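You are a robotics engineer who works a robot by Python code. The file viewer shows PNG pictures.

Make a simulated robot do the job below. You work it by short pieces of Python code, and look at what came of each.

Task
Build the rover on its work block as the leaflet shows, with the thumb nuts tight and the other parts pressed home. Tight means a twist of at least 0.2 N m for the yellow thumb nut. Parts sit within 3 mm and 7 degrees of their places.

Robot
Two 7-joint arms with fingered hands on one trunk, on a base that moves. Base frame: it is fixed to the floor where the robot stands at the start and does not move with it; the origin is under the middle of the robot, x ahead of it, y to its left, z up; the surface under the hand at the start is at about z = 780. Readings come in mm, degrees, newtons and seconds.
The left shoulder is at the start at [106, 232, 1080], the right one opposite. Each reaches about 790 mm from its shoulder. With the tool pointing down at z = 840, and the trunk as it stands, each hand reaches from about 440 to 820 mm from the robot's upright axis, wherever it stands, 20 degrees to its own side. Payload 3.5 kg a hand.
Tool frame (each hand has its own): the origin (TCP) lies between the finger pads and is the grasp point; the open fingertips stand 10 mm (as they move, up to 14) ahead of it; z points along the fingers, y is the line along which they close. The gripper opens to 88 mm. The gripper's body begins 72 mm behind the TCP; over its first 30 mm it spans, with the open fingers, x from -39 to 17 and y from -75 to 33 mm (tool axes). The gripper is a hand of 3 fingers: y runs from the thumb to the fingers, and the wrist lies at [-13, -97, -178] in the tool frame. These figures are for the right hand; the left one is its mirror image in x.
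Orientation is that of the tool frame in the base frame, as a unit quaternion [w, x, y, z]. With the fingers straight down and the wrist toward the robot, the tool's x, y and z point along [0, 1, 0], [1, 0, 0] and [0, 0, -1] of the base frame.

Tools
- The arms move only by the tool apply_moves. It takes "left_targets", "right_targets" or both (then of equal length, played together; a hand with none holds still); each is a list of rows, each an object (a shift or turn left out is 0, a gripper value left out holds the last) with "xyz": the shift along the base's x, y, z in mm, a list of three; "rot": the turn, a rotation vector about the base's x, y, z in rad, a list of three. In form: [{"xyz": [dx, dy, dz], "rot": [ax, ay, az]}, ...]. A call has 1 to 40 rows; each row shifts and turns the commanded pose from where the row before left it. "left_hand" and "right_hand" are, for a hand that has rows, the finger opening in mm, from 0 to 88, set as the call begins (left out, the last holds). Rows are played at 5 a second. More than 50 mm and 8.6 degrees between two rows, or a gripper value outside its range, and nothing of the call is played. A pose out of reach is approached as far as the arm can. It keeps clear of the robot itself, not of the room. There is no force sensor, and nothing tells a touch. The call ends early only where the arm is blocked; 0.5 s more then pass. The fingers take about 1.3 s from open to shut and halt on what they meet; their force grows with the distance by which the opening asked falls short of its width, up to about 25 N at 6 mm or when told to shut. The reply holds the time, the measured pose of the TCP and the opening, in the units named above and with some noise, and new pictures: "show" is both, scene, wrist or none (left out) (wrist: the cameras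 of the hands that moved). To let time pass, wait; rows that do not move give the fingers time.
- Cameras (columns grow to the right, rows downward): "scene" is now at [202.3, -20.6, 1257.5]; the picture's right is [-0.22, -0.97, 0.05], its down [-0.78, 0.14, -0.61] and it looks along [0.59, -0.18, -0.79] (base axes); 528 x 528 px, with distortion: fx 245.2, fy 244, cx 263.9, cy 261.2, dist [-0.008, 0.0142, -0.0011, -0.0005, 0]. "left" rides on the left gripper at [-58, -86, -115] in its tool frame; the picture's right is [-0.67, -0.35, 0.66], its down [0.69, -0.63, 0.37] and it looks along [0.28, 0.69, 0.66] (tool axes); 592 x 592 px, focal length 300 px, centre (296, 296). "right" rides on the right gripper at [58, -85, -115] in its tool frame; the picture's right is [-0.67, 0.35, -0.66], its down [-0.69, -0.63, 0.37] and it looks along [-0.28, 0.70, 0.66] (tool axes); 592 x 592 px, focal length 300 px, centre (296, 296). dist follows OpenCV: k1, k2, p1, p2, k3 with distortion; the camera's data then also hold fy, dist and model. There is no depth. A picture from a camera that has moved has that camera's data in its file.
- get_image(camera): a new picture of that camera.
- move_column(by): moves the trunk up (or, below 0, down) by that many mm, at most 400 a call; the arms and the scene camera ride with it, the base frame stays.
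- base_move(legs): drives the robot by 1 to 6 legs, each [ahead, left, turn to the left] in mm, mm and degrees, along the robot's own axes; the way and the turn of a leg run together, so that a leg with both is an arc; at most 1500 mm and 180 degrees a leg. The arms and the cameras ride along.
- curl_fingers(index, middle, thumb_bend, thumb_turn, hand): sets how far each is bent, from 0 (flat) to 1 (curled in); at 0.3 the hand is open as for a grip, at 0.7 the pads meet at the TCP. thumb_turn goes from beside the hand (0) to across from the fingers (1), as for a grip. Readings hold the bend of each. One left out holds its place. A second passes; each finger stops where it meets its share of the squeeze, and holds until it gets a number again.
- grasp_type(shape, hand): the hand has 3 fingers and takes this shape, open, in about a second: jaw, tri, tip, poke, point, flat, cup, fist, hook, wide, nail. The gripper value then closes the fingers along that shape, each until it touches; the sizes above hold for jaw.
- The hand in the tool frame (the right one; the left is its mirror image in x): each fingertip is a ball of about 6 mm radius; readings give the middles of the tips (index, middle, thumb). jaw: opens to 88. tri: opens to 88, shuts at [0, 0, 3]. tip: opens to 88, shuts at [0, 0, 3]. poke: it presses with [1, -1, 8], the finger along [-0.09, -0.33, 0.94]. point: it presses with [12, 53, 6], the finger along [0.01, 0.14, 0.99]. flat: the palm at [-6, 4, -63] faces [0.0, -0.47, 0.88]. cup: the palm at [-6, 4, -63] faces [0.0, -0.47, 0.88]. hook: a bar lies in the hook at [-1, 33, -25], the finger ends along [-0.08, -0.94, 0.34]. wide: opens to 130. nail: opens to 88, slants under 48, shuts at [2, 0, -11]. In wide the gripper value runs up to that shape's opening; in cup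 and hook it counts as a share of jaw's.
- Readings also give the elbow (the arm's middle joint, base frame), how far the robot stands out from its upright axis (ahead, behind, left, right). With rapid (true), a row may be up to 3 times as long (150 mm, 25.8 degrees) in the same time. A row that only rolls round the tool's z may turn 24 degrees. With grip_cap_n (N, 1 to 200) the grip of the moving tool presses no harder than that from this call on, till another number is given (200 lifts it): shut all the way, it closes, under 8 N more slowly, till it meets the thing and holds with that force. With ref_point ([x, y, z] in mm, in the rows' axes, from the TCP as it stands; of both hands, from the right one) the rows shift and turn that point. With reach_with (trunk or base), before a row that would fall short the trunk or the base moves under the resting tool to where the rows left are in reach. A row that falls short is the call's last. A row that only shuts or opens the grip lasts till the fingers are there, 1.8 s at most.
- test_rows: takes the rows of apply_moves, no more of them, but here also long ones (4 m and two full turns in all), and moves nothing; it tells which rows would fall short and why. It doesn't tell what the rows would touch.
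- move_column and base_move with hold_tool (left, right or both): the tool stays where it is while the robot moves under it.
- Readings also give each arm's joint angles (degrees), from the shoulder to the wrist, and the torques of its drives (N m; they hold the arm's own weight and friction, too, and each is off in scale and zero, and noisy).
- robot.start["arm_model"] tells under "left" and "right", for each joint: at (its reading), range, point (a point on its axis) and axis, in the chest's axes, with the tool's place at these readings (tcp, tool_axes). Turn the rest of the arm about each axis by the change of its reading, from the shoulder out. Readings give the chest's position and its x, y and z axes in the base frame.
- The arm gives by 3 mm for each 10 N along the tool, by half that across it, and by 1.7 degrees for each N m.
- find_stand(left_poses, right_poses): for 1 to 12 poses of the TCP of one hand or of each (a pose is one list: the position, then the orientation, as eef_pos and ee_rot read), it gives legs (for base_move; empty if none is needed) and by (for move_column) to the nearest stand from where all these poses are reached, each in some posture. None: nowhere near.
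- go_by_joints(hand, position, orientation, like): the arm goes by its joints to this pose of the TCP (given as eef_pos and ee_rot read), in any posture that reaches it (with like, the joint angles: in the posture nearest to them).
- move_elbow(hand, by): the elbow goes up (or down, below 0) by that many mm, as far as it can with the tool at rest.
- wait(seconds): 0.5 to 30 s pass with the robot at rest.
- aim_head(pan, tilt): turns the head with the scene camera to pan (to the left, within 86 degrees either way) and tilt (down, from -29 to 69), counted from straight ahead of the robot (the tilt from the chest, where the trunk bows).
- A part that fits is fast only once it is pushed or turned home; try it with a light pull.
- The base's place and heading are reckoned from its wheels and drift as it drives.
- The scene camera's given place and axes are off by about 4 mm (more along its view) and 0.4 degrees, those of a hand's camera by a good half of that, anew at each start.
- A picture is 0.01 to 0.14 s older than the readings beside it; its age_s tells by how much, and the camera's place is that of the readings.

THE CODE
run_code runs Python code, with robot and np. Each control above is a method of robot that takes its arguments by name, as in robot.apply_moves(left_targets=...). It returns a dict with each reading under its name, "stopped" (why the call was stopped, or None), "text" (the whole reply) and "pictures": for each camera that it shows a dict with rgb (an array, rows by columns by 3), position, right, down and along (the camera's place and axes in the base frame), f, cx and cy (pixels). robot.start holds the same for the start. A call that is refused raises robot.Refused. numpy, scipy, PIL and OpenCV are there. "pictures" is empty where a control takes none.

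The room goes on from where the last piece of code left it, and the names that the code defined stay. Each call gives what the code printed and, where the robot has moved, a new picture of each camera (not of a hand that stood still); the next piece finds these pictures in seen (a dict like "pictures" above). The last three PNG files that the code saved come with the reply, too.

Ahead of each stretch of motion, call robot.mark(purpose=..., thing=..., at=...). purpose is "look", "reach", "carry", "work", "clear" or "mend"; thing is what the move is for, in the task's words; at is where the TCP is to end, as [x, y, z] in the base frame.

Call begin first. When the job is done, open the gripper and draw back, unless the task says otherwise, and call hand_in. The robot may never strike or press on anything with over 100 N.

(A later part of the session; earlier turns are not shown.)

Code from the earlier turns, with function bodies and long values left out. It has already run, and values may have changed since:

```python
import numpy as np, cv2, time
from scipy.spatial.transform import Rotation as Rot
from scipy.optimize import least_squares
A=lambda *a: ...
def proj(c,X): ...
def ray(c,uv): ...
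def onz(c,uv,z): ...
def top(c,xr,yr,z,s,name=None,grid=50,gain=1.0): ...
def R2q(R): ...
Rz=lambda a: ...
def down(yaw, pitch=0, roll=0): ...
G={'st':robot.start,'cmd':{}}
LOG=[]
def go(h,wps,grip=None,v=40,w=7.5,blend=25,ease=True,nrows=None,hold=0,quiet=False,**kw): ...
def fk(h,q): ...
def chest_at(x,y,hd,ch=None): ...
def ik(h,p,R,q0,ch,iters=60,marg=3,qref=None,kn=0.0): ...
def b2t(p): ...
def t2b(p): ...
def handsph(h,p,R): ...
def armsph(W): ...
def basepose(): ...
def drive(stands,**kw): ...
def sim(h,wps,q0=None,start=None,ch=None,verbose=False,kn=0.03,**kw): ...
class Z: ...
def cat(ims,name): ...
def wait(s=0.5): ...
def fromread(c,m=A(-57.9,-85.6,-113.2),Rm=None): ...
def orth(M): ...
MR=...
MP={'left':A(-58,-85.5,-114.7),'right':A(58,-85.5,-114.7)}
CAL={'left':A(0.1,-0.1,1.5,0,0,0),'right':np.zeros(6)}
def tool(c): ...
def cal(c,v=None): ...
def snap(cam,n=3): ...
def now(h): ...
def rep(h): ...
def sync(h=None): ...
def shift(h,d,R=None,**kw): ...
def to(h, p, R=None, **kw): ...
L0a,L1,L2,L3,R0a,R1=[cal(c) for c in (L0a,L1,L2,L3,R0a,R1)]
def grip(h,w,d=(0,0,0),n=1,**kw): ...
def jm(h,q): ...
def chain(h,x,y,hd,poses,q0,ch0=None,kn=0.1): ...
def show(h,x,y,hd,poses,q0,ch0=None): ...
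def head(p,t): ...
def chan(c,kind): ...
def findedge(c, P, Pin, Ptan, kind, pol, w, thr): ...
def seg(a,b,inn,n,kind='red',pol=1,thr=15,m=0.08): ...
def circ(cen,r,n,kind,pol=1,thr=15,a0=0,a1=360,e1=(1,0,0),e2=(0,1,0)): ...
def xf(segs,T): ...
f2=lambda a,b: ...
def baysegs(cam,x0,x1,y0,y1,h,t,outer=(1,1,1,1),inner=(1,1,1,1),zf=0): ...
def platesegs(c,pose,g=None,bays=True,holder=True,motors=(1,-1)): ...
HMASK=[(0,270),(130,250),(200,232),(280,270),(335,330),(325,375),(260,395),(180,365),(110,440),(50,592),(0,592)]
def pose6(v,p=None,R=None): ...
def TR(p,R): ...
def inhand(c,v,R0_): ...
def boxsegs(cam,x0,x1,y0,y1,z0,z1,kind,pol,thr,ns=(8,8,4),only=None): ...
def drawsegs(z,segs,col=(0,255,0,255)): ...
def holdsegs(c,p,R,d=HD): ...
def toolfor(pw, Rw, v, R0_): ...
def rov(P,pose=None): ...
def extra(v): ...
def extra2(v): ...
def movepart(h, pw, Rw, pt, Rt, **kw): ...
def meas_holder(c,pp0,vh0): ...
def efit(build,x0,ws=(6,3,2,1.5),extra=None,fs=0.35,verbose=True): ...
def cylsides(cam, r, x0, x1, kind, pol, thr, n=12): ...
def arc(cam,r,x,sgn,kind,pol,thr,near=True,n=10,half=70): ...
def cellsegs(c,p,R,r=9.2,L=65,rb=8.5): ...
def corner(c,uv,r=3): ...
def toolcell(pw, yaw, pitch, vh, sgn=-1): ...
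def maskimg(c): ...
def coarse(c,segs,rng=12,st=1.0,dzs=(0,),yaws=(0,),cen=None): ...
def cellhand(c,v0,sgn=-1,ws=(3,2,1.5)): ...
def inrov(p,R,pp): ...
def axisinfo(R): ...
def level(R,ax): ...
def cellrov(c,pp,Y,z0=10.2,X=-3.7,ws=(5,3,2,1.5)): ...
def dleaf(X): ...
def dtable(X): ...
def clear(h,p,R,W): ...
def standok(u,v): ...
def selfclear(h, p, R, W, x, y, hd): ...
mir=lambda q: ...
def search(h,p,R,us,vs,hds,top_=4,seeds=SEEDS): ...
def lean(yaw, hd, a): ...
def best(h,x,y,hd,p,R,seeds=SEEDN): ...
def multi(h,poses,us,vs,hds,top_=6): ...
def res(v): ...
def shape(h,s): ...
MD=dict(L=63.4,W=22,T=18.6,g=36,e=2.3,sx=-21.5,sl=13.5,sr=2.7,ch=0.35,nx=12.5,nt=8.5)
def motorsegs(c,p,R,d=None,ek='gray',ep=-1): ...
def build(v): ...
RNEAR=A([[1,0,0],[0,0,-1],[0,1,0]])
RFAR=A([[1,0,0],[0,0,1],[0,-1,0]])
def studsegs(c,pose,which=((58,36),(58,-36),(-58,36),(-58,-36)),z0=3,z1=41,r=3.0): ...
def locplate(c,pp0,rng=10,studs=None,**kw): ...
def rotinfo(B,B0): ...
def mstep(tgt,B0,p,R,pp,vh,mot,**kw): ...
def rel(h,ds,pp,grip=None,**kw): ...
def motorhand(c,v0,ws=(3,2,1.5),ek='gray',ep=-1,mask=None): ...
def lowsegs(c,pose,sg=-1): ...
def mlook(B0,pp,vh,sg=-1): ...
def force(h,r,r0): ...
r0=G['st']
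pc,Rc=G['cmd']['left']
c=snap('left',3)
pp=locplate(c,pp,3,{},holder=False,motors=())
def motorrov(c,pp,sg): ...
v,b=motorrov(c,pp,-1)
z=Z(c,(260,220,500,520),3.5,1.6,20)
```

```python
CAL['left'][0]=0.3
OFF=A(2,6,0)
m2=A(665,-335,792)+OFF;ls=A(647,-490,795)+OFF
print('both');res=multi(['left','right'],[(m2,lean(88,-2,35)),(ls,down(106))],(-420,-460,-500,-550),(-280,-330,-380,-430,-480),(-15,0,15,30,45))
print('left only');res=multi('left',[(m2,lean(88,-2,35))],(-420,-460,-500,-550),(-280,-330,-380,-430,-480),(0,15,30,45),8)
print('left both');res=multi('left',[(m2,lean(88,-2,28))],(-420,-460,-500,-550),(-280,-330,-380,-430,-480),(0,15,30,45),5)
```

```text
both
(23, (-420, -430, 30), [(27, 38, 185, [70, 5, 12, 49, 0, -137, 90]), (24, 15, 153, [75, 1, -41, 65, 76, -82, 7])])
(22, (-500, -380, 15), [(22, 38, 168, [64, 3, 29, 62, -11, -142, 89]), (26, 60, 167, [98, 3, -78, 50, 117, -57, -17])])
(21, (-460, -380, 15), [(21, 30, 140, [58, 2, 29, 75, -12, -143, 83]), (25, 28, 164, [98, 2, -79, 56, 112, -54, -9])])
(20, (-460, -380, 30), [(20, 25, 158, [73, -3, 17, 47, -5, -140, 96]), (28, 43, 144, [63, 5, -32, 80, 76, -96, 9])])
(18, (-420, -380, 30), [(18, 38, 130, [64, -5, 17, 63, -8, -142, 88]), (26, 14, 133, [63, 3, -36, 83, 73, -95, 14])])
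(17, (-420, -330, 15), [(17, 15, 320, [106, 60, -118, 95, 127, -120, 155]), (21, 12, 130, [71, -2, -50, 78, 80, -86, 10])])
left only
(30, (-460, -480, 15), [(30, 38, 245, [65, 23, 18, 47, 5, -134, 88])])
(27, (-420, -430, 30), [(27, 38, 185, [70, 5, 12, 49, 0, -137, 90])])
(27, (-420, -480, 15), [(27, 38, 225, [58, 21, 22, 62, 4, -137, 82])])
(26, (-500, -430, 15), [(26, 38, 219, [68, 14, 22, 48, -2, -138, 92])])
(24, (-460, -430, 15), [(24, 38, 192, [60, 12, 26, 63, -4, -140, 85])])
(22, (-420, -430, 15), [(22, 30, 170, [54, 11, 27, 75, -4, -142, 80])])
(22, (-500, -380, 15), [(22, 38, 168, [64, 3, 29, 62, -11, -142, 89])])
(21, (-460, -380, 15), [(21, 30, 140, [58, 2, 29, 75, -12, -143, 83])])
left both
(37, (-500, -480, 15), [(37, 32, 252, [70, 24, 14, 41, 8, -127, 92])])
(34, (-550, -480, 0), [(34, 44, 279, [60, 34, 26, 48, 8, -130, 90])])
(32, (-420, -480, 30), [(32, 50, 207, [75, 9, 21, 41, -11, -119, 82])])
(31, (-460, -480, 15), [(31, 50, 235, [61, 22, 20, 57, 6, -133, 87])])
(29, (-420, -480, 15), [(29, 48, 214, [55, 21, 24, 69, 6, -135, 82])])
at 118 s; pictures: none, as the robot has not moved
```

```python
def rf(b,p,R=None):
    # robot-frame pose -> base frame
    P_=A(b[0],b[1],0)+Rz(b[2])@A(p);return P_ if R is None else (P_,Rz(b[2])@R)
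def stand(u,v,hd):
    c=t2b((u,v,0))+OFF;return (float(c[0]),float(c[1]),hd)
b0=basepose();B1=stand(-510,-430,15);ch1=chest_at(*B1)
TL=((500,230,1090),down(30));TR_=((420,-110,1090),down(50))
wl=[rf(b0,(470,320,930),lean(-80,180,30)),rf(b0,(490,270,1050),down(-20)),rf(b0,*TL)];wr=[rf(b0,*TR_)]
ql=sim('left',wl);qr=sim('right',wr)
print('at the right end')
Rm2=lean(88,-2,30)
sim('left',[(m2+A(20,-110,130),lean(75,-2,20)),(m2+A(25,-25,55),Rm2),(m2,Rm2)],q0=ql,start=rf(B1,*TL),ch=ch1,verbose=True)
sim('right',[(ls+A(0,-30,110),down(100)),(ls,down(106))],q0=qr,start=rf(B1,*TR_),ch=ch1,verbose=True)
```

```text
sim left rows 23 ok True clear leaf/wall/table [182. 497.  68.] jointmargin 3 q [-21. 144.  61. 107. 128. -98. 117.] elbow [ 145.  214. 1271.]
sim right rows 9 ok True clear leaf/wall/table [157. 448. 276.] jointmargin 15 q [  95.   70.  -33.  124.  132. -103.   63.] elbow [ 230. -634. 1127.]
at the right end
[ 624. -520. 1076.] [47. -1.  1.] True [ -27.  144.   64.  106.  126. -101.  119.] [119. 160. 316.] [ 314. -427. 1264.]
[ 634. -507. 1052.] [52. -2.  4.] True [ -49.  144.   86.  102.  124. -117.  129.] [114. 139. 305.] [ 347. -408. 1218.]
[ 646. -491. 1022.] [57. -3.  8.] False [ -63.  143.  113.  101.  124. -138.  143.] [112. 113. 286.] [ 348. -392. 1190.]
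[ 659. -475.  992.] [63. -4. 11.] False [ -63.  144.  114.   91.  119. -137.  140.] [109.  87. 255.] [ 355. -397. 1190.]
[ 671. -460.  961.] [68. -4. 15.] False [ -63.  144.   85.   96.  116. -113.  132.] [ 77.  63. 224.] [ 359. -393. 1177.]
[ 683. -443.  932.] [74. -4. 18.] False [ -63.  144.   80.   94.  114. -107.  131.] [ 61.  40. 193.] [ 359. -392. 1174.]
[ 688. -420.  905.] [79. -4. 22.] False [ -63.  144.   75.   92.  113. -103.  130.] [ 44.  28. 166.] [ 359. -391. 1172.]
[ 690. -393.  881.] [82. -2. 25.] False [ -63.  144.   70.   90.  112. -100.  129.] [ 22.  23. 141.] [ 359. -390. 1170.]
[ 691. -366.  857.] [86. -1. 29.] False [-63. 144.  65.  88. 110. -96. 128.] [  3.  19. 115.] [ 358. -389. 1168.]
[ 684. -346.  830.] [88. -0. 30.] False [-63. 144.  60.  87. 109. -91. 127.] [-16.  26.  87.] [ 357. -388. 1166.]
[ 673. -335.  806.] [88. -0. 30.] False [-63. 144.  56.  88. 107. -87. 126.] [-30.  39.  63.] [ 357. -387. 1164.]
[ 667. -329.  792.] [88. -0. 30.] False [-63. 144.  54.  88. 106. -84. 126.] [-34.  47.  49.] [ 356. -386. 1163.]
sim left rows 12 ok False clear leaf/wall/table [-34.  19.  49.] jointmargin 3 q [-63. 144.  54.  88. 106. -84. 126.] elbow [ 356. -386. 1163.]
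[ 630. -860. 1082.] [66. -0.  0.] True [  95.   67.  -36.  124.  129. -100.   62.] [367. -37. 445.] [  626. -1208.  1127.]
[ 632. -833. 1068.] [69. -0.  0.] True [ 96.  62. -39. 122. 124. -99.  61.] [339. -42. 418.] [  638. -1184.  1120.]
[ 633. -798. 1050.] [72. -0.  0.] True [ 96.  56. -43. 119. 119. -97.  58.] [305. -46. 384.] [  650. -1154.  1108.]
[ 635. -764. 1033.] [76. -0.  0.] True [ 96.  49. -45. 115. 115. -95.  55.] [272. -45. 351.] [  658. -1122.  1096.]
[ 637. -730. 1015.] [79. -0.  0.] True [ 95.  43. -48. 110. 111. -93.  50.] [241. -41. 319.] [  662. -1091.  1082.]
[ 639. -695.  998.] [82. -0.  0.] True [ 95.  37. -50. 104. 108. -91.  45.] [212. -32. 289.] [  662. -1059.  1070.]
[ 641. -661.  980.] [86. -0.  0.] True [ 95.  30. -51.  96. 105. -89.  39.] [186. -20. 260.] [  659. -1027.  1057.]
[ 643. -627.  963.] [89. -0.  0.] True [ 95.  24. -52.  88. 103. -87.  32.] [165.  -5. 234.] [ 651. -995. 1047.]
[ 645. -592.  945.] [92. -0.  0.] True [ 95.  17. -52.  78. 102. -85.  23.] [146.  16. 211.] [ 639. -962. 1039.]
[ 647. -558.  927.] [96. -0.  0.] True [ 96.  10. -52.  66. 101. -83.  14.] [132.  41. 192.] [ 622. -927. 1034.]
[ 648. -525.  909.] [99. -0.  0.] True [ 99.   1. -50.  51. 101. -80.   2.] [112.  65. 174.] [ 597. -890. 1035.]
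[ 649. -507.  878.] [101.  -0.   0.] True [ 99.  -5. -48.  39. 101. -77.  -9.] [101.  66. 143.] [ 574. -865. 1031.]
[ 649. -497.  841.] [103.  -0.   0.] True [100. -12. -45.  23. 101. -73. -23.] [ 95.  65. 106.] [ 547. -840. 1030.]
[ 649. -489.  812.] [105.  -0.   0.] False [102. -18. -42.  10. 101. -70. -35.] [90. 72. 77.] [ 521. -821. 1031.]
[ 649. -484.  795.] [106.  -0.   0.] False [111. -20. -41.   5. 115. -67. -55.] [88. 88. 60.] [ 505. -808. 1068.]
sim right rows 15 ok False clear leaf/wall/table [ 88. -46.  60.] jointmargin 3 q [111. -20. -41.   5. 115. -67. -55.] elbow [ 505. -808. 1068.]
at 118 s; pictures: none, as the robot has not moved
```

```python
def swivel(h,p,R,q0,ch,step=12,n=30):
    q,ok,W=ik(h,p,R,q0,ch,kn=0.3);out=[]
    if not ok: return out
    for sg in (1,-1):
        qq=q.copy();prev=None;L=[]
        for i in range(n):
            pp_,RR,pts,axs=fk(h,qq);J=np.vstack([np.cross(axs,pp_-pts).T/200,axs.T]);nv=np.linalg.svd(J)[2][-1]
            nv=nv*(np.sign(nv[2])*sg if prev is None else np.sign(nv@prev));prev=nv
            q2,ok,W2=ik(h,p,R,qq+nv*step*1.5,ch,iters=15)
            if not ok or np.abs(q2-qq).max()<3: break
            qq=q2;L.append((qq,W2))
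        out=out+[(q,W)]+L if sg==1 else L[::-1]+out
    return out
def pswivel(h,p,R,q0,ch,every=2):
    for q,W in swivel(h,p,R,q0,ch)[::every]: print('  ',q.round().astype(int).tolist(),'m%d'%jm(h,q),clear(h,p,R,W).round(),W[3].round())
B1=stand(-550,-460,0);B2=stand(-620,-380,55)
Rm2=lean(88,-2,28)
print('pick');pswivel('left',m2,Rm2,A(60,34,26,48,8,-130,90),chest_at(*B1))
print('hover');pswivel('left',m2+A(20,-120,140),lean(70,-2,15),A(60,34,26,48,8,-130,90),chest_at(*B1))
print('travel');pswivel('left',*rf(B1,(470,330,1085),down(30)),A(60,34,26,48,8,-130,90),chest_at(*B1))
```

```text
pick
   [105, 60, -144, 56, 131, -89, 114] m3 [15. 50. 51.] [ 504. -491. 1113.]
   [96, 66, -118, 56, 119, -102, 121] m28 [-14.  50.  51.] [ 485. -462. 1090.]
   [83, 69, -90, 56, 108, -116, 126] m46 [-45.  50.  51.] [ 468. -444. 1057.]
   [69, 66, -62, 56, 98, -130, 129] m34 [-39.  50.  51.] [ 456. -438. 1018.]
   [59, 59, -34, 56, 85, -143, 130] m20 [-39.  50.  51.] [ 450. -447.  974.]
   [54, 49, -10, 55, 65, -150, 123] m13 [-37.  50.  51.] [ 453. -471.  935.]
   [54, 40, 9, 55, 40, -147, 110] m17 [ 2. 50. 51.] [ 462. -502.  911.]
   [57, 32, 25, 55, 14, -138, 95] m26 [38. 50. 51.] [ 474. -534.  900.]
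   [61, 25, 40, 56, -12, -126, 81] m37 [64. 50. 51.] [ 490. -566.  901.]
   [68, 19, 57, 56, -37, -113, 70] m41 [85. 50. 51.] [ 508. -598.  913.]
   [76, 15, 76, 56, -61, -99, 62] m37 [99. 50. 51.] [ 527. -624.  939.]
   [85, 14, 96, 56, -86, -86, 58] m37 [107.  50.  51.] [ 543. -640.  976.]
   [95, 17, 116, 56, -112, -74, 60] m31 [103.  50.  51.] [ 554. -641. 1019.]
   [102, 23, 135, 56, -138, -67, 68] m12 [93. 50. 51.] [ 558. -628. 1060.]
hover
   [67, 14, 34, 90, 17, -161, 84] m3 [ 98.  47. 116.] [ 511. -630.  909.]
   [71, 9, 41, 91, -3, -146, 68] m17 [110.  47. 138.] [ 518. -656.  918.]
   [77, 3, 52, 91, -26, -129, 51] m25 [123.  47. 177.] [ 526. -695.  938.]
   [87, -3, 67, 91, -47, -111, 38] m20 [123.  47. 195.] [ 534. -734.  975.]
   [99, -6, 84, 91, -67, -93, 30] m16 [123.  47. 195.] [ 538. -765. 1027.]
   [113, -5, 104, 91, -87, -76, 26] m17 [123.  47. 195.] [ 536. -779. 1089.]
   [126, 0, 122, 91, -109, -60, 29] m23 [123.  47. 195.] [ 530. -773. 1154.]
   [135, 8, 138, 91, -134, -49, 39] m9 [123.  47. 195.] [ 519. -748. 1209.]
travel
   [100, -9, 52, 122, -1, -161, 28] m3 [138. 151. 312.] [ 531. -787. 1041.]
   [106, -13, 59, 123, -22, -142, 10] m10 [138. 151. 325.] [ 520. -812. 1064.]
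   [117, -17, 72, 123, -40, -123, -6] m5 [138. 151. 343.] [ 500. -842. 1104.]
   [132, -19, 89, 123, -56, -103, -17] m3 [138. 151. 350.] [ 470. -865. 1157.]
   [149, -17, 108, 123, -71, -83, -25] m5 [138. 151. 350.] [ 433. -871. 1218.]
   [164, -10, 126, 122, -87, -63, -29] m5 [138. 151. 350.] [ 390. -855. 1282.]
at 118 s; pictures: none, as the robot has not moved
```

```python
for u,v,hd in [(-440,-400,-30),(-440,-470,-30),(-420,-450,-45),(-480,-470,-20)]:
    B=stand(u,v,hd);print((u,v,hd),np.round(B));pswivel('left',m2,Rm2,A(64,121,-114,99,109,-89,126),chest_at(*B),3)
```

```text
(-440, -400, -30) [ 271. -868.  -30.]
   [113, 144, -138, 104, 93, -109, 133] m3 [-18.  50.  51.] [ 493. -418. 1108.]
   [78, 130, -124, 106, 97, -84, 131] m16 [52. 50. 51.] [ 556. -443. 1179.]
   [36, 126, -94, 107, 102, -68, 129] m21 [87. 50. 51.] [ 601. -474. 1205.]
   [-5, 128, -64, 106, 108, -53, 124] m18 [117.  50.  51.] [ 641. -510. 1214.]
   [-42, 139, -44, 105, 124, -32, 111] m8 [123.  50.  51.] [ 695. -571. 1201.]
(-440, -470, -30) [ 252. -935.  -30.]
   [123, 144, -142, 86, 87, -104, 116] m3 [-12.  50.  51.] [ 486. -486. 1084.]
   [91, 128, -137, 88, 98, -79, 115] m9 [58. 50. 51.] [ 545. -505. 1155.]
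   [50, 121, -110, 89, 106, -64, 113] m25 [90. 50. 51.] [ 587. -529. 1179.]
   [8, 121, -77, 90, 113, -55, 109] m26 [109.  50.  51.] [ 613. -549. 1185.]
   [-33, 125, -48, 88, 125, -43, 102] m21 [123.  50.  51.] [ 645. -578. 1183.]
   [-62, 136, -37, 87, 154, -30, 79] m4 [123.  50.  51.] [ 687. -625. 1159.]
(-420, -450, -45) [ 277. -921.  -45.]
   [48, 121, -144, 88, 118, -31, 95] m3 [123.  50.  51.] [ 694. -605. 1177.]
   [12, 117, -115, 90, 131, -24, 86] m30 [123.  30.  51.] [ 717. -620. 1168.]
   [-27, 116, -81, 90, 144, -21, 77] m20 [123.  16.  51.] [ 729. -630. 1160.]
   [-62, 118, -51, 89, 161, -18, 64] m3 [123.   3.  51.] [ 739. -640. 1149.]
(-480, -470, -20) [ 214. -925.  -20.]
   [108, 109, -144, 83, 104, -88, 121] m3 [34. 50. 51.] [ 523. -475. 1143.]
   [75, 110, -111, 84, 106, -89, 121] m36 [31. 50. 51.] [ 521. -472. 1140.]
   [37, 110, -73, 84, 108, -89, 122] m36 [29. 50. 51.] [ 519. -471. 1138.]
   [0, 109, -34, 83, 109, -90, 122] m37 [25. 50. 51.] [ 516. -469. 1135.]
   [-25, 101, 1, 81, 105, -102, 125] m41 [-3. 50. 51.] [ 493. -452. 1106.]
   [-12, 74, 22, 82, 92, -138, 130] m25 [-29.  50.  51.] [ 451. -441.  991.]
   [6, 52, 40, 83, 68, -160, 119] m4 [12. 50. 51.] [ 466. -496.  884.]
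   [19, 40, 54, 84, 31, -147, 90] m16 [59. 50. 21.] [ 501. -552.  844.]
   [33, 33, 68, 84, -4, -127, 62] m36 [102.  50.  40.] [ 548. -609.  835.]
   [50, 28, 85, 85, -38, -103, 39] m51 [123.  50.  51.] [ 607. -667.  861.]
   [70, 30, 106, 84, -71, -74, 24] m41 [123.  50.  51.] [ 663. -705.  932.]
   [89, 39, 125, 84, -107, -48, 24] m22 [123.  31.  51.] [ 693. -703. 1028.]
at 118 s; pictures: none, as the robot has not moved
```

```python
PP=A(480,128,811,-105.4)
pf=rov((-8,36.6,17));Rf=lean(-105.4,-15.4,57)
res=multi('right',[(pf,Rf)],(-925,-980,-1040),range(700,1250,75),(-20,0,20,40,60),8)
for r in res[:3]:
    B=stand(*r[1]);print(r[1]);pswivel('right',pf,Rf,A(r[2][0][3]),chest_at(*B),3)
print('pick');res=multi('right',[(m2,lean(88,-2,33))],(-480,-540,-600),(-270,-320),(35,50,65,80),4)
```

```text
(37, (-925, 1225, 0), [(37, 41, 357, [75, 85, -105, 52, 125, -127, 111])])
(34, (-925, 1225, 20), [(34, 41, 362, [19, 103, -77, 54, 130, -103, 95])])
(34, (-980, 1150, 20), [(34, 41, 364, [18, 98, -54, 55, 130, -129, 115])])
(27, (-980, 1150, 0), [(27, 41, 347, [83, 74, -113, 46, 137, -136, 120])])
(25, (-925, 1000, 40), [(25, 41, 381, [32, 121, -105, 95, 139, -90, 115])])
(25, (-980, 1075, 20), [(25, 41, 367, [72, 102, -112, 72, 139, -126, 127])])
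(21, (-925, 925, 40), [(21, 41, 379, [72, 126, -124, 104, 140, -114, 140])])
(21, (-1040, 1075, 20), [(21, 41, 361, [69, 89, -110, 47, 143, -130, 117])])
(-925, 1225, 0)
   [93, 79, -144, 51, 137, -110, 101] m3 [ 98. 271.  41.] [ 505.  344. 1095.]
   [76, 85, -107, 52, 125, -126, 110] m38 [ 98. 271.  41.] [ 473.  324. 1074.]
   [52, 84, -64, 52, 117, -145, 120] m19 [ 98. 271.  41.] [ 447.  313. 1040.]
(-925, 1225, 20)
   [69, 99, -144, 53, 140, -90, 87] m3 [ 98. 271.  41.] [ 562.  385. 1101.]
   [45, 102, -110, 54, 133, -97, 92] m30 [ 98. 271.  41.] [ 543.  373. 1099.]
   [12, 102, -69, 54, 129, -104, 96] m34 [ 98. 271.  41.] [ 524.  363. 1094.]
   [-16, 97, -26, 52, 121, -115, 101] m42 [ 98. 271.  41.] [ 499.  351. 1080.]
   [-22, 82, 12, 52, 103, -139, 110] m24 [ 98. 271.  41.] [ 460.  339. 1030.]
   [-9, 65, 40, 53, 74, -161, 108] m3 [ 98. 271.  41.] [452. 356. 954.]
   [4, 57, 58, 54, 34, -152, 86] m12 [ 98. 271.  41.] [476. 382. 912.]
   [16, 52, 74, 54, -7, -134, 62] m30 [ 98. 271.  41.] [513. 411. 892.]
   [32, 50, 93, 54, -46, -113, 45] m51 [ 98. 271.  41.] [562. 441. 896.]
   [48, 54, 114, 54, -86, -91, 37] m32 [ 98. 271.  41.] [612. 461. 934.]
   [64, 63, 136, 53, -128, -75, 43] m10 [ 98. 271.  41.] [638. 459. 996.]
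(-980, 1150, 20)
   [82, 95, -144, 55, 142, -105, 100] m3 [ 98. 271.  41.] [ 515.  345. 1105.]
   [55, 100, -103, 56, 134, -116, 107] m29 [ 98. 271.  41.] [ 490.  326. 1095.]
   [23, 99, -61, 55, 130, -126, 113] m33 [ 98. 271.  41.] [ 470.  313. 1080.]
   [0, 91, -19, 54, 124, -145, 123] m19 [ 98. 271.  41.] [ 445.  300. 1049.]
pick
(31, (-480, -270, 35), [(31, 23, 175, [67, 8, -26, 61, 94, -85, 19])])
(31, (-480, -270, 50), [(42, 23, 176, [50, 19, -11, 84, 91, -96, 31])])
(31, (-480, -270, 65), [(44, 23, 208, [33, 32, 2, 100, 95, -97, 37])])
(31, (-480, -320, 50), [(44, 23, 210, [60, 21, -18, 68, 93, -86, 23])])
at 118 s; pictures: none, as the robot has not moved
```

```python
for y in (106,16):
    print(y);res=multi(['right','left'],[(m2,lean(88,-2,33)),(ls,down(y))],(-440,-480,-520,-560),(-280,-320,-360),(30,40,50,60,70),4)
print('place line sensor')
for y in (75,-15): res=multi('left',[(rov((87,0,18)),down(y))],(-930,-1000),range(300,900,100),(-15,5,25),3)
```

```text
106
(9, (-440, -360, 60), [(37, 23, 172, [54, 14, 2, 73, 81, -97, 27]), (9, 38, 77, [131, -14, -122, 57, 137, -91, 161])])
(8, (-440, -320, 50), [(33, 23, 158, [57, 10, -9, 72, 82, -93, 27]), (8, 57, 78, [143, -11, -134, 77, 148, -75, 164])])
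(8, (-440, -360, 50), [(36, 23, 197, [67, 13, -18, 56, 88, -82, 20]), (8, 53, 111, [136, -5, -131, 73, 141, -80, 164])])
(8, (-480, -320, 50), [(44, 23, 210, [60, 21, -18, 68, 93, -86, 23]), (8, 43, 70, [137, -15, -133, 62, 152, -84, 162])])
16
(6, (-480, -360, 50), [(48, 23, 241, [73, 25, -39, 52, 108, -70, 13]), (19, -2, 74, [53, -4, -30, 93, 43, -108, 51])])
(4, (-440, -360, 50), [(36, 23, 197, [67, 13, -18, 56, 88, -82, 20]), (24, -4, 83, [49, 1, -30, 102, 48, -113, 53])])
(4, (-440, -360, 60), [(37, 23, 172, [54, 14, 2, 73, 81, -97, 27]), (19, -4, 82, [57, -4, -38, 91, 48, -104, 50])])
(4, (-440, -360, 70), [(46, 23, 186, [43, 23, 8, 86, 86, -100, 33]), (12, -4, 81, [65, -11, -44, 78, 50, -94, 46])])
place line sensor
(25, (-1000, 300, -15), [(25, 62, 264, [97, 55, -88, 106, 131, -139, -145])])
(22, (-930, 300, -15), [(22, 62, 198, [99, 59, -92, 122, 135, -138, -133])])
(21, (-1000, 400, -15), [(21, 62, 246, [102, 38, -89, 96, 140, -143, -136])])
(40, (-930, 300, 25), [(41, 64, 163, [84, 25, -68, 103, 70, -88, 81])])
(40, (-1000, 400, 5), [(40, 64, 184, [84, 29, -68, 104, 70, -98, 100])])
(40, (-1000, 600, -15), [(40, 64, 165, [91, 21, -73, 99, 79, -115, 132])])
at 118 s; pictures: none, as the robot has not moved
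```

```python
for y in (106,16):
    print(y);res=multi('left',[(ls,down(y))],(-480,-540,-600),(-360,-420,-480,-540),(0,15,30),3)
    for r in res[:2]:
        B=stand(*r[1]);print(r[1]);pswivel('left',ls,down(y),A(r[2][0][3]),chest_at(*B),3)
```

```text
106
(29, (-600, -540, 15), [(29, 57, 198, [76, 6, 28, 45, -9, -123, 123])])
(16, (-480, -540, 30), [(16, 57, 131, [67, -7, 20, 64, -7, -128, 115])])
(11, (-480, -480, 15), [(11, 57, 65, [54, -12, 30, 96, -15, -134, 106])])
(-600, -540, 15)
   [111, 30, -144, 45, 142, -85, 144] m3 [72. 57. 60.] [ 409. -608. 1103.]
   [102, 37, -112, 46, 119, -101, 153] m18 [49. 57. 60.] [ 395. -572. 1075.]
   [88, 38, -72, 46, 95, -121, 159] m13 [45. 57. 60.] [ 381. -556. 1020.]
   [76, 28, -32, 45, 65, -136, 155] m17 [66. 57. 60.] [ 376. -578.  966.]
   [73, 16, 0, 45, 28, -134, 140] m30 [87. 57. 60.] [ 381. -620.  938.]
   [76, 5, 29, 45, -10, -122, 122] m28 [87. 57. 60.] [ 391. -665.  938.]
   [84, -3, 60, 45, -48, -106, 109] m19 [87. 57. 60.] [ 404. -703.  961.]
   [96, -6, 94, 46, -84, -89, 103] m17 [87. 57. 60.] [ 417. -724. 1003.]
   [107, -1, 128, 45, -121, -76, 106] m18 [87. 57. 60.] [ 425. -720. 1052.]
(-480, -540, 30)
   [121, 25, -144, 65, 133, -76, 148] m3 [78. 57. 60.] [ 436. -604. 1147.]
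   [109, 35, -116, 65, 115, -97, 159] m12 [39. 57. 60.] [ 411. -552. 1108.]
   [90, 37, -78, 65, 99, -124, 167] m5 [26. 57. 60.] [ 387. -526. 1029.]
   [73, 27, -40, 65, 79, -148, 166] m6 [54. 57. 60.] [ 379. -555.  944.]
   [66, 11, -12, 64, 44, -149, 147] m15 [87. 57. 60.] [ 388. -614.  898.]
   [66, -2, 11, 64, 6, -134, 123] m20 [87. 57. 60.] [ 404. -671.  889.]
   [72, -15, 37, 65, -29, -115, 103] m7 [87. 57. 60.] [ 425. -726.  907.]
16
(26, (-480, -420, 30), [(29, 18, 103, [41, 6, -5, 108, 47, -118, 45])])
(26, (-480, -480, 15), [(30, 18, 145, [32, 16, 18, 114, 56, -120, 40])])
(26, (-480, -480, 30), [(33, 18, 131, [45, 10, 2, 99, 48, -111, 36])])
(-480, -420, 30)
   [131, 41, -144, 109, 40, -30, 134] m3 [-23. 140.  60.] [ 409. -443. 1216.]
   [113, 55, -118, 110, 57, -47, 106] m28 [-27. 140.  60.] [ 365. -374. 1151.]
   [86, 59, -82, 110, 64, -68, 90] m33 [-24. 140.  60.] [ 325. -342. 1051.]
   [59, 48, -46, 110, 65, -91, 77] m34 [-43. 140.  60.] [ 301. -367.  931.]
   [43, 21, -16, 109, 55, -112, 57] m35 [ -7. 140.  -8.] [ 309. -473.  823.]
   [41, -10, 8, 108, 34, -118, 29] m13 [ 18. 140.  60.] [ 350. -611.  803.]
(-480, -480, 15)
   [124, 76, -144, 114, 42, -34, 112] m3 [-26. 140.  60.] [ 377. -425. 1189.]
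   [98, 86, -108, 115, 56, -46, 92] m28 [-27. 140.  60.] [ 336. -392. 1129.]
   [66, 86, -69, 115, 64, -59, 82] m28 [-26. 140.  60.] [ 309. -380. 1070.]
   [39, 73, -30, 114, 68, -76, 72] m29 [-31. 140.  60.] [ 287. -388.  979.]
   [29, 43, -1, 114, 65, -103, 57] m30 [-15. 140.  19.] [ 295. -464.  851.]
   [34, 10, 23, 114, 52, -123, 34] m30 [ 18. 140.  57.] [ 357. -602.  790.]
   [50, -13, 48, 115, 30, -122, 4] m9 [ 18. 140.  60.] [ 430. -711.  824.]
at 118 s; pictures: none, as the robot has not moved
```

```python
def gj(h,p,R,like=None):
    kw=dict(like=[float(x) for x in like]) if like is not None else {}
    r=robot.go_by_joints(hand=h,position=[float(x) for x in p],orientation=R2q(R),**kw);G['st']=r;LOG.append(r);G['cmd'][h]=(A(p),R);rep(h);return r
b0=basepose();pc,Rc=G['cmd']['left']
robot.mark(purpose="clear",thing="front motor",at=list(map(float,rf(b0,(470,250,1095)))))
go('left',[(pc+A(-10,0,75),lean(-100,165,45))],v=35)
gj('left',*rf(b0,(470,250,1095),down(-20)),like=[90,80,-55,115,120,-90,70])
print(G['st']['left_elbow'])
B3=stand(-600,-305,50);Rm2=lean(88,-2,33)
st=(A(402,-350,1092),down(0))
sim('right',[(m2+A(10,-140,170),lean(75,-2,15)),(m2+A(35,-25,60),Rm2),(m2,Rm2)],start=rf(B3,*st),ch=chest_at(*B3),verbose=True)
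```

```text
t=119.9 left p=[412.6 148.2 921.7] ypr=[-101.2    3.6   44.9] err=[-0.6  0.4  0.3] rerr=[-0.1  0.1  0.2] w=65.5 q=[0, 89, 15, 112, 148, -56, -96] stop=None
t=122.7 left p=[ 393.1   52.4 1094.6] ypr=[-20.9  -0.3   0.2] err=[-0.2  0.5 -0.4] rerr=[0.3 0.2 0.1] w=65.5 q=[95, 93, -43, 120, 128, -97, 66] stop=None
[148.4, 316.7, 1161.5]
[ 668. -636. 1082.] [52. -1.  1.] True [ 67. 128. -30. 127. 132. -73.  55.] [216.  82. 352.] [ 560. -999. 1222.]
[ 670. -610. 1063.] [56. -1.  3.] True [ 64. 120. -27. 125. 128. -74.  56.] [197.  55. 329.] [ 593. -981. 1202.]
[ 671. -578. 1040.] [60. -2.  6.] True [ 61. 108. -25. 122. 124. -78.  57.] [178.  24. 304.] [ 633. -953. 1164.]
[ 673. -545. 1017.] [65. -3.  8.] True [ 62.  97. -25. 118. 121. -82.  57.] [161.   4. 279.] [ 662. -920. 1124.]
[ 675. -513.  993.] [69. -3. 11.] True [ 63.  87. -28. 113. 118. -83.  53.] [145.  -3. 255.] [ 679. -887. 1091.]
[ 677. -481.  970.] [74. -3. 14.] True [ 65.  79. -31. 107. 117. -83.  48.] [133.  -2. 231.] [ 687. -854. 1063.]
[ 681. -451.  944.] [78. -3. 18.] True [ 65.  72. -32.  99. 117. -83.  40.] [129.   3. 204.] [ 689. -824. 1036.]
[ 687. -422.  917.] [81. -2. 22.] True [ 65.  64. -33.  89. 119. -82.  32.] [131.  14. 174.] [ 686. -795. 1010.]
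[ 693. -394.  890.] [84. -2. 27.] True [ 66.  56. -32.  77. 121. -83.  24.] [135.   3. 144.] [ 678. -760.  988.]
[ 699. -366.  863.] [87. -1. 31.] True [ 68.  48. -31.  62. 124. -86.  14.] [145. -11. 114.] [ 664. -719.  973.]
[ 691. -346.  833.] [88. -0. 33.] True [ 69.  41. -30.  54. 122. -86.   8.] [139.  -4.  83.] [ 649. -694.  959.]
[ 676. -335.  807.] [88. -0. 33.] True [ 67.  38. -29.  54. 118. -84.   7.] [122.  13.  57.] [ 639. -686.  944.]
[ 667. -329.  792.] [88. -0. 33.] True [ 66.  36. -29.  53. 116. -82.   6.] [113.  23.  42.] [ 632. -681.  936.]
sim right rows 13 ok True clear leaf/wall/table [113. -11.  42.] jointmargin 17 q [ 66.  36. -29.  53. 116. -82.   6.] elbow [ 632. -681.  936.]
at 123 s; pictures: scene, left
```

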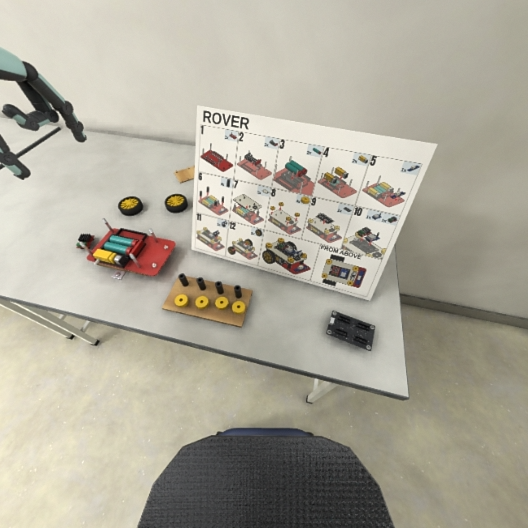

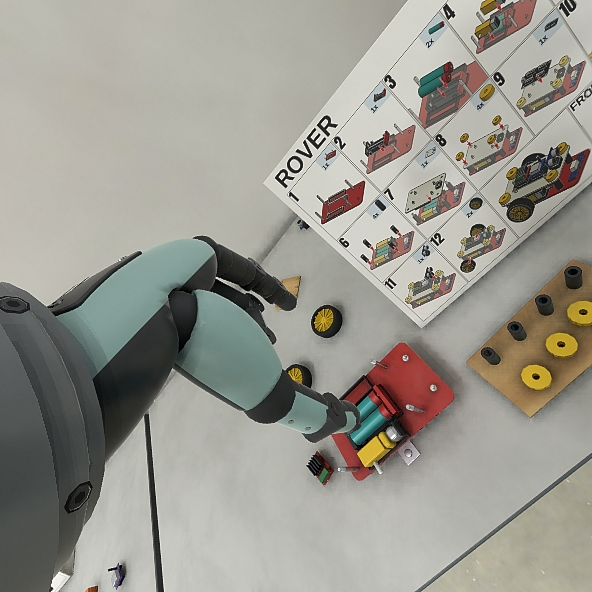

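```python
robot.mark(purpose="reach",thing="rear motor",at=list(map(float,m2)))
B3=stand(-635,-305,52)
drive([stand(-985,-240,12),B3])
S5=snap('scene',3);Q0=snap('right',3)
top(S5,(350,950),(-700,-50),783,2,'a.png')
print('wall foot',[b2t(onz(Q0,uv,0)-OFF) for uv in ()])
```

```text
base [ 103.3 -729.5   50.2] t 127.2 stop None out [513.0, 260.0, 567.0, 558.0]
wall foot []
at 127 s; pictures: scene, right, left, a.png
```

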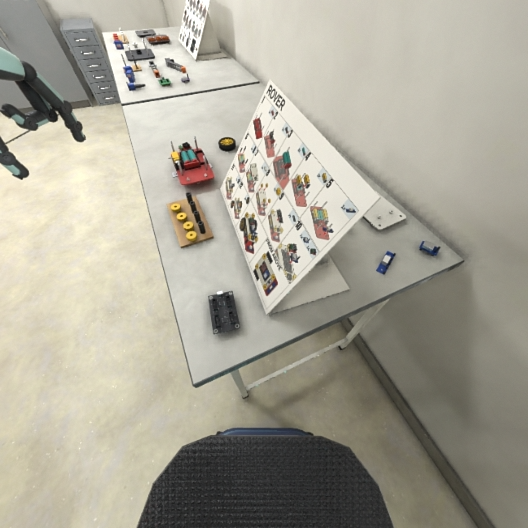

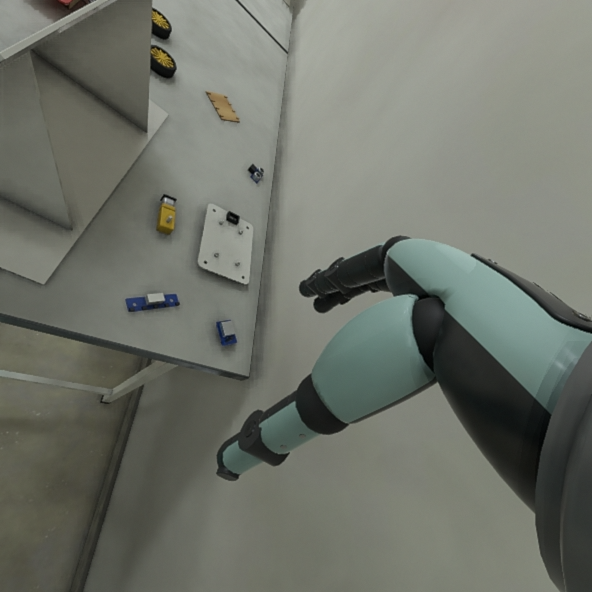

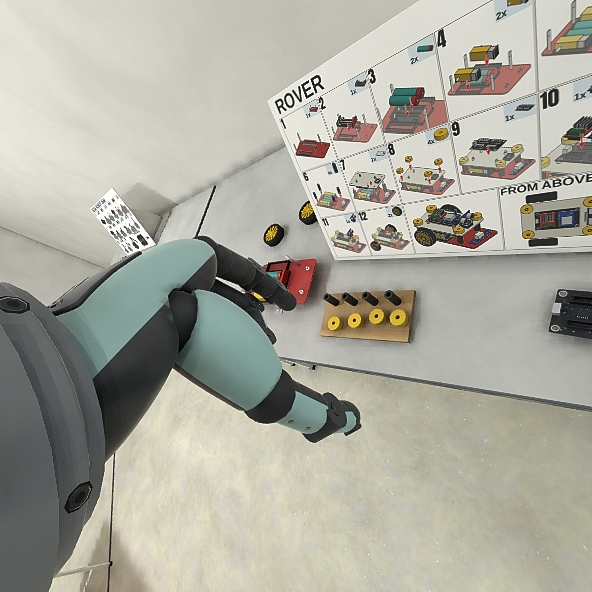

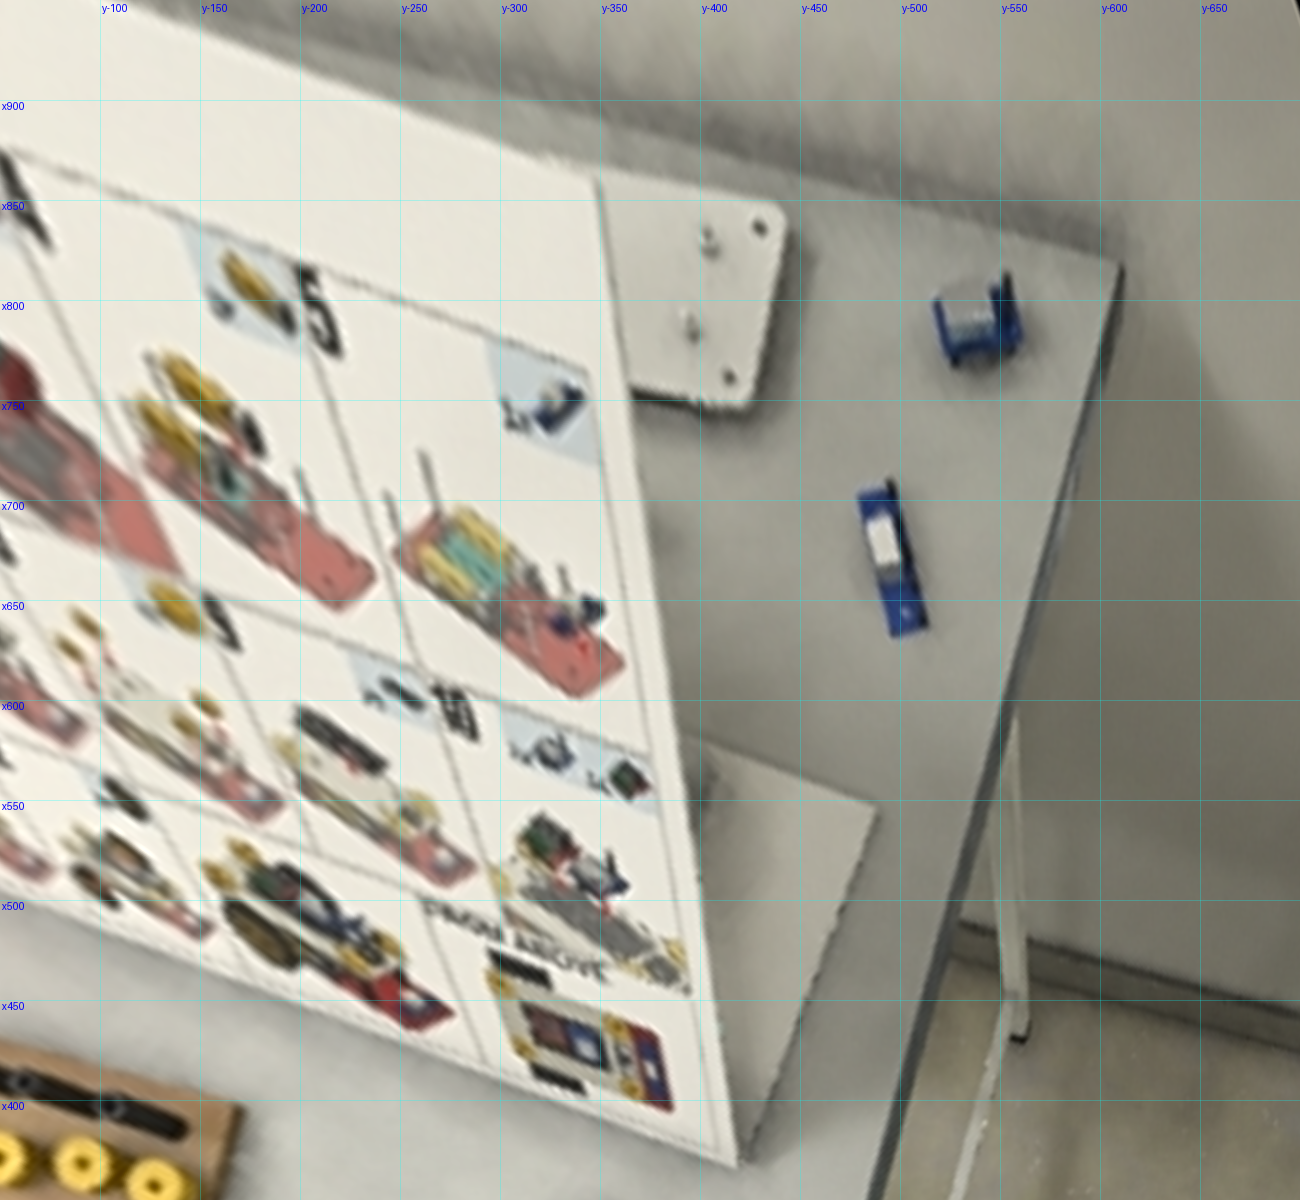

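```python
cr=onz(Q0,(250,375),780);print('corner',cr,'back edge',onz(Q0,(287,53),780))
OFF=A(cr[0]-798,cr[1]+603,0);print(OFF)
for uv in [(129,400),(100,500),(71,588)]: print('skirting foot',b2t(onz(Q0,uv,0)-OFF))
for uv in [(140,392),(109,500),(83,588)]: print('skirting top',[b2t(onz(Q0,uv,z_)-OFF)[0].round() for z_ in (60,80,100)])
print('support',b2t(onz(Q0,(72,229),783)-OFF),b2t(onz(Q0,(148,131),783)-OFF),'foot',b2t(onz(Q0,(44,283),783)-OFF),b2t(onz(Q0,(168,115),783)-OFF))
def build(v): return [(Q0,motorsegs(Q0,A(v[0],v[1],789),Rz(v[2])))]
x0=np.r_[onz(Q0,(167,215),792)[:2],88];d,a,s=coarse(Q0,build(x0)[0][1],8,1,(0,),(-6,-3,0,3));x0+=(d[0],d[1],a);vm=efit(build,x0,ws=(3,2,1.5))
z=Z(Q0,(100,150,290,390),5,1.3,20);drawsegs(z,build(vm)[0][1]);z.save('a.png')
```

```text
corner [ 817.9  -603.93  780.  ] back edge [1124.06  559.64  780.  ]
[19.9  -0.93  0.  ]
skirting foot [ 3.39 62.49  0.  ]
skirting foot [  10.87 -227.22    0.  ]
skirting foot [   7.51 -421.96    0.  ]
skirting top [np.float64(16.0), np.float64(11.0), np.float64(6.0)]
skirting top [np.float64(21.0), np.float64(16.0), np.float64(11.0)]
skirting top [np.float64(22.0), np.float64(17.0), np.float64(12.0)]
support [-301.9   126.85  783.  ] [-277.38  381.87  783.  ] foot [-299.37   42.32  783.  ] [-260.53  456.39  783.  ]
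fit [ 680.72 -337.53   84.57] n 84 / 200 med 0.12 sd [0.1  0.12 0.24]
at 127 s; pictures: a.png
```

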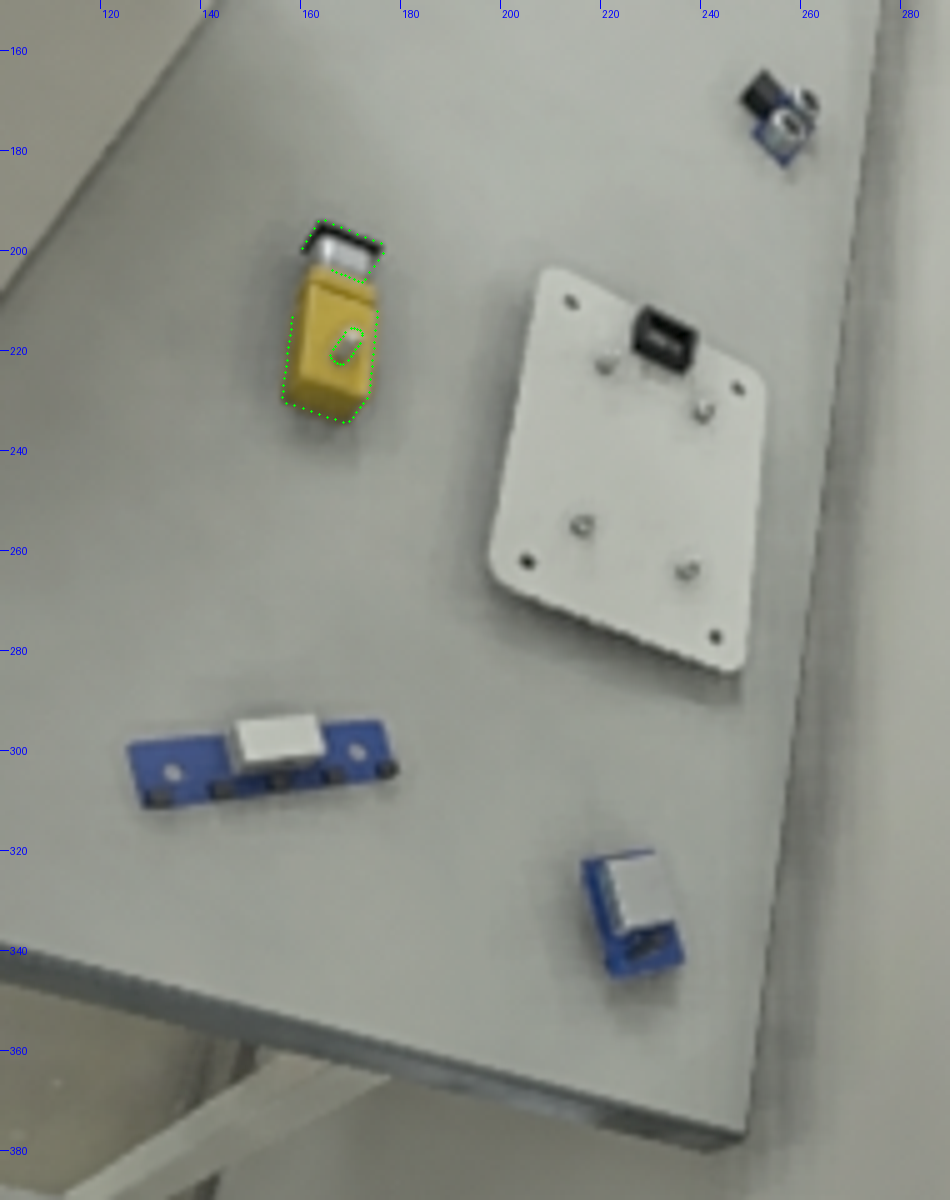

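```python
def clear(h,p,R,W):
    S=handsph(h,A(p),R)+(armsph(W) if W is not None else [])
    return A(min(dleaf(c)-r for c,r in S[1:]),min(16-b2t(c-OFF)[0]-r for c,r in S),min(dtable(c)-r for c,r in S[3:]))
a=L0a['rgb'];b=R0a['rgb'][:,::-1].copy()
ca=dict(L0a);cb=dict(L0a,rgb=b)
cat([Z(c,(0,220,400,592),2.3,1.7,20).im for c in (ca,cb)],'a.png')
```

```text
at 127 s; pictures: a.png
```

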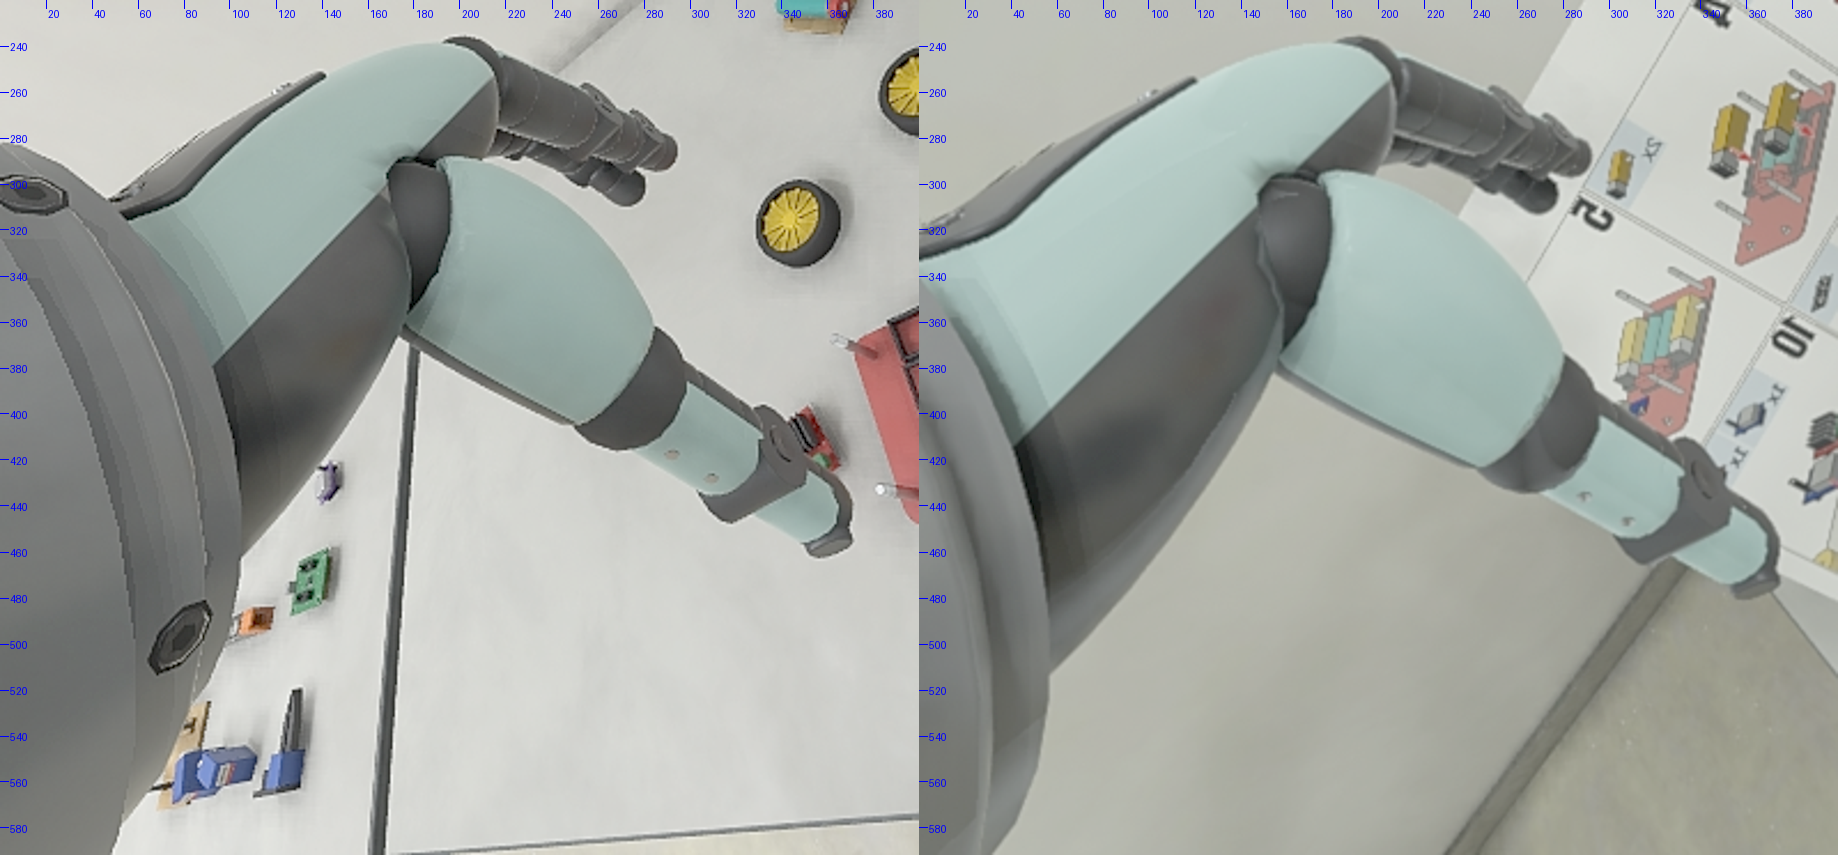

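```python
Lp=A([(360,457),(309.6,427.8),(292.2,417.4),(284.8,361.7),(190,288.7),(176,361.7),(140.9,251.7),(214.8,254.8),(285.6,285.6),(271.7,301.3),(261,263.5)])
Rp=A([(363.5,473.5),(307.8,446.5),(288.7,435.7),(280,373.5),(174.3,295.7),(156.5,374.3),(120,253.9),(204.3,256.5),(283,288.3),(268.3,304.3),(256,265.2)])
def toolcam(v,h='left'):
    M=Rot.from_rotvec(np.radians(v[3:6])).as_matrix()@MR[h];return dict(position=MP[h]+v[:3],right=M[:,0],down=M[:,1],along=M[:,2],f=299.6,cx=296.,cy=296.)
cl=toolcam(CAL['left']);rays=[ray(cl,u) for u in Lp]
dk={0:np.linalg.norm(A(0,-54,5)-cl['position']),8:np.linalg.norm(A(-5,49,2.3)-cl['position']),9:np.linalg.norm(A(9,49.5,2.9)-cl['position'])}
def res(v):
    cr=toolcam(v[:6]);X=cl['position']+np.array(rays)*v[6:,None]
    w=A([.5,.6,.6,.6,1,1,1,1,.7,.7,.7])[:,None]
    return np.r_[((proj(cr,X)-Rp)*w).ravel(),[(v[6+k]-d)*0.5 for k,d in dk.items()],v[3:6]/0.3*0.5]
s=least_squares(res,np.r_[np.zeros(6),np.full(11,110.)]);print(s.x.round(2),s.fun.round(1))
v=s.x[:6];CAL['right']=A(-v[0],v[1],v[2],v[3],-v[4],-v[5]);print(CAL)
Q0=cal(Q0);vm=efit(build,vm,ws=(4,2,1.5))
```

```text
[  0.8    3.85   4.5   -0.1    0.22   0.25 138.6  104.15 100.51 100.83  95.16  92.73 103.42 118.12 188.66 193.76 148.88] [-0.5  0.1 -0.4 -0.1 -0.6 -0.2 -0.2 -0.1 -0.4 -1.4  1.   1.6 -0.  -0.2  0.   0.   0.1 -0.1  0.3  0.2  0.   0.1  0.  -0.  -0.  -0.2  0.4  0.4]
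{'left': array([ 0.3 , -2.4 , -1.65,  0.  ,  0.  ,  0.  ]), 'right': array([-0.8 ,  3.85,  4.5 , -0.1 , -0.22, -0.25])}
fit [ 682.47 -338.37   84.32] n 85 / 200 med 0.22 sd [0.1  0.13 0.25]
at 127 s; pictures: none, as the robot has not moved
```

```python
m2=A(vm[0],vm[1],789);y2=vm[2];Rm2=lean(y2,y2-90,35)
wp=[(m2+A(-45,-150,180),lean(72,-18,10)),(m2+A(-5,-40,85),lean(y2,y2-90,27)),(m2+A(14,-18,45),Rm2)]
sim('right',wp+[(m2+A(7,0,3),Rm2)],verbose=True)
```

```text
[ 627. -628. 1082.] [52. -0.  1.] True [ 67. 128. -29. 127. 131. -73.  55.] [166. 146. 352.] [ 523. -993. 1222.]
[ 629. -604. 1062.] [56. -0.  2.] True [ 64. 121. -28. 126. 127. -73.  56.] [144. 122. 330.] [ 553. -977. 1204.]
[ 631. -574. 1038.] [60. -0.  4.] True [ 62. 111. -26. 124. 122. -74.  57.] [121.  95. 303.] [ 588. -954. 1174.]
[ 633. -544. 1014.] [64. -0.  6.] True [ 61. 101. -27. 121. 117. -76.  56.] [106.  75. 278.] [ 616. -927. 1137.]
[ 636. -514.  990.] [68. -0.  8.] True [ 61.  92. -29. 117. 114. -77.  53.] [ 93.  65. 253.] [ 634. -898. 1104.]
[ 640. -484.  965.] [72. -0. 11.] True [ 62.  84. -31. 112. 112. -76.  47.] [ 80.  62. 228.] [ 644. -870. 1073.]
[ 649. -456.  941.] [76. -0. 15.] True [ 62.  76. -32. 103. 113. -76.  40.] [ 78.  65. 202.] [ 649. -841. 1045.]
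[ 660. -428.  917.] [79. -0. 19.] True [ 63.  68. -33.  92. 116. -77.  31.] [ 82.  73. 176.] [ 649. -809. 1019.]
[ 670. -400.  892.] [82. -0. 24.] True [ 65.  60. -34.  80. 120. -79.  22.] [ 92.  61. 149.] [ 643. -772.  997.]
[ 681. -375.  866.] [84. -0. 29.] True [ 67.  52. -33.  64. 123. -83.  13.] [103.  40. 119.] [ 632. -732.  981.]
[ 693. -357.  835.] [84. -0. 34.] True [ 70.  44. -30.  46. 126. -87.   5.] [121.  20.  84.] [ 616. -692.  972.]
[ 692. -345.  808.] [84. -0. 35.] True [ 72.  38. -28.  36. 124. -88.  -1.] [120.  22.  56.] [ 603. -666.  968.]
[ 689. -338.  792.] [84. -0. 35.] True [ 73.  35. -25.  30. 121. -88.  -5.] [117.  26.  41.] [ 594. -651.  966.]
sim right rows 13 ok True clear leaf/wall/table [78. 20. 41.] jointmargin 17 q [ 73.  35. -25.  30. 121. -88.  -5.] elbow [ 594. -651.  966.]
at 127 s; pictures: none, as the robot has not moved
```

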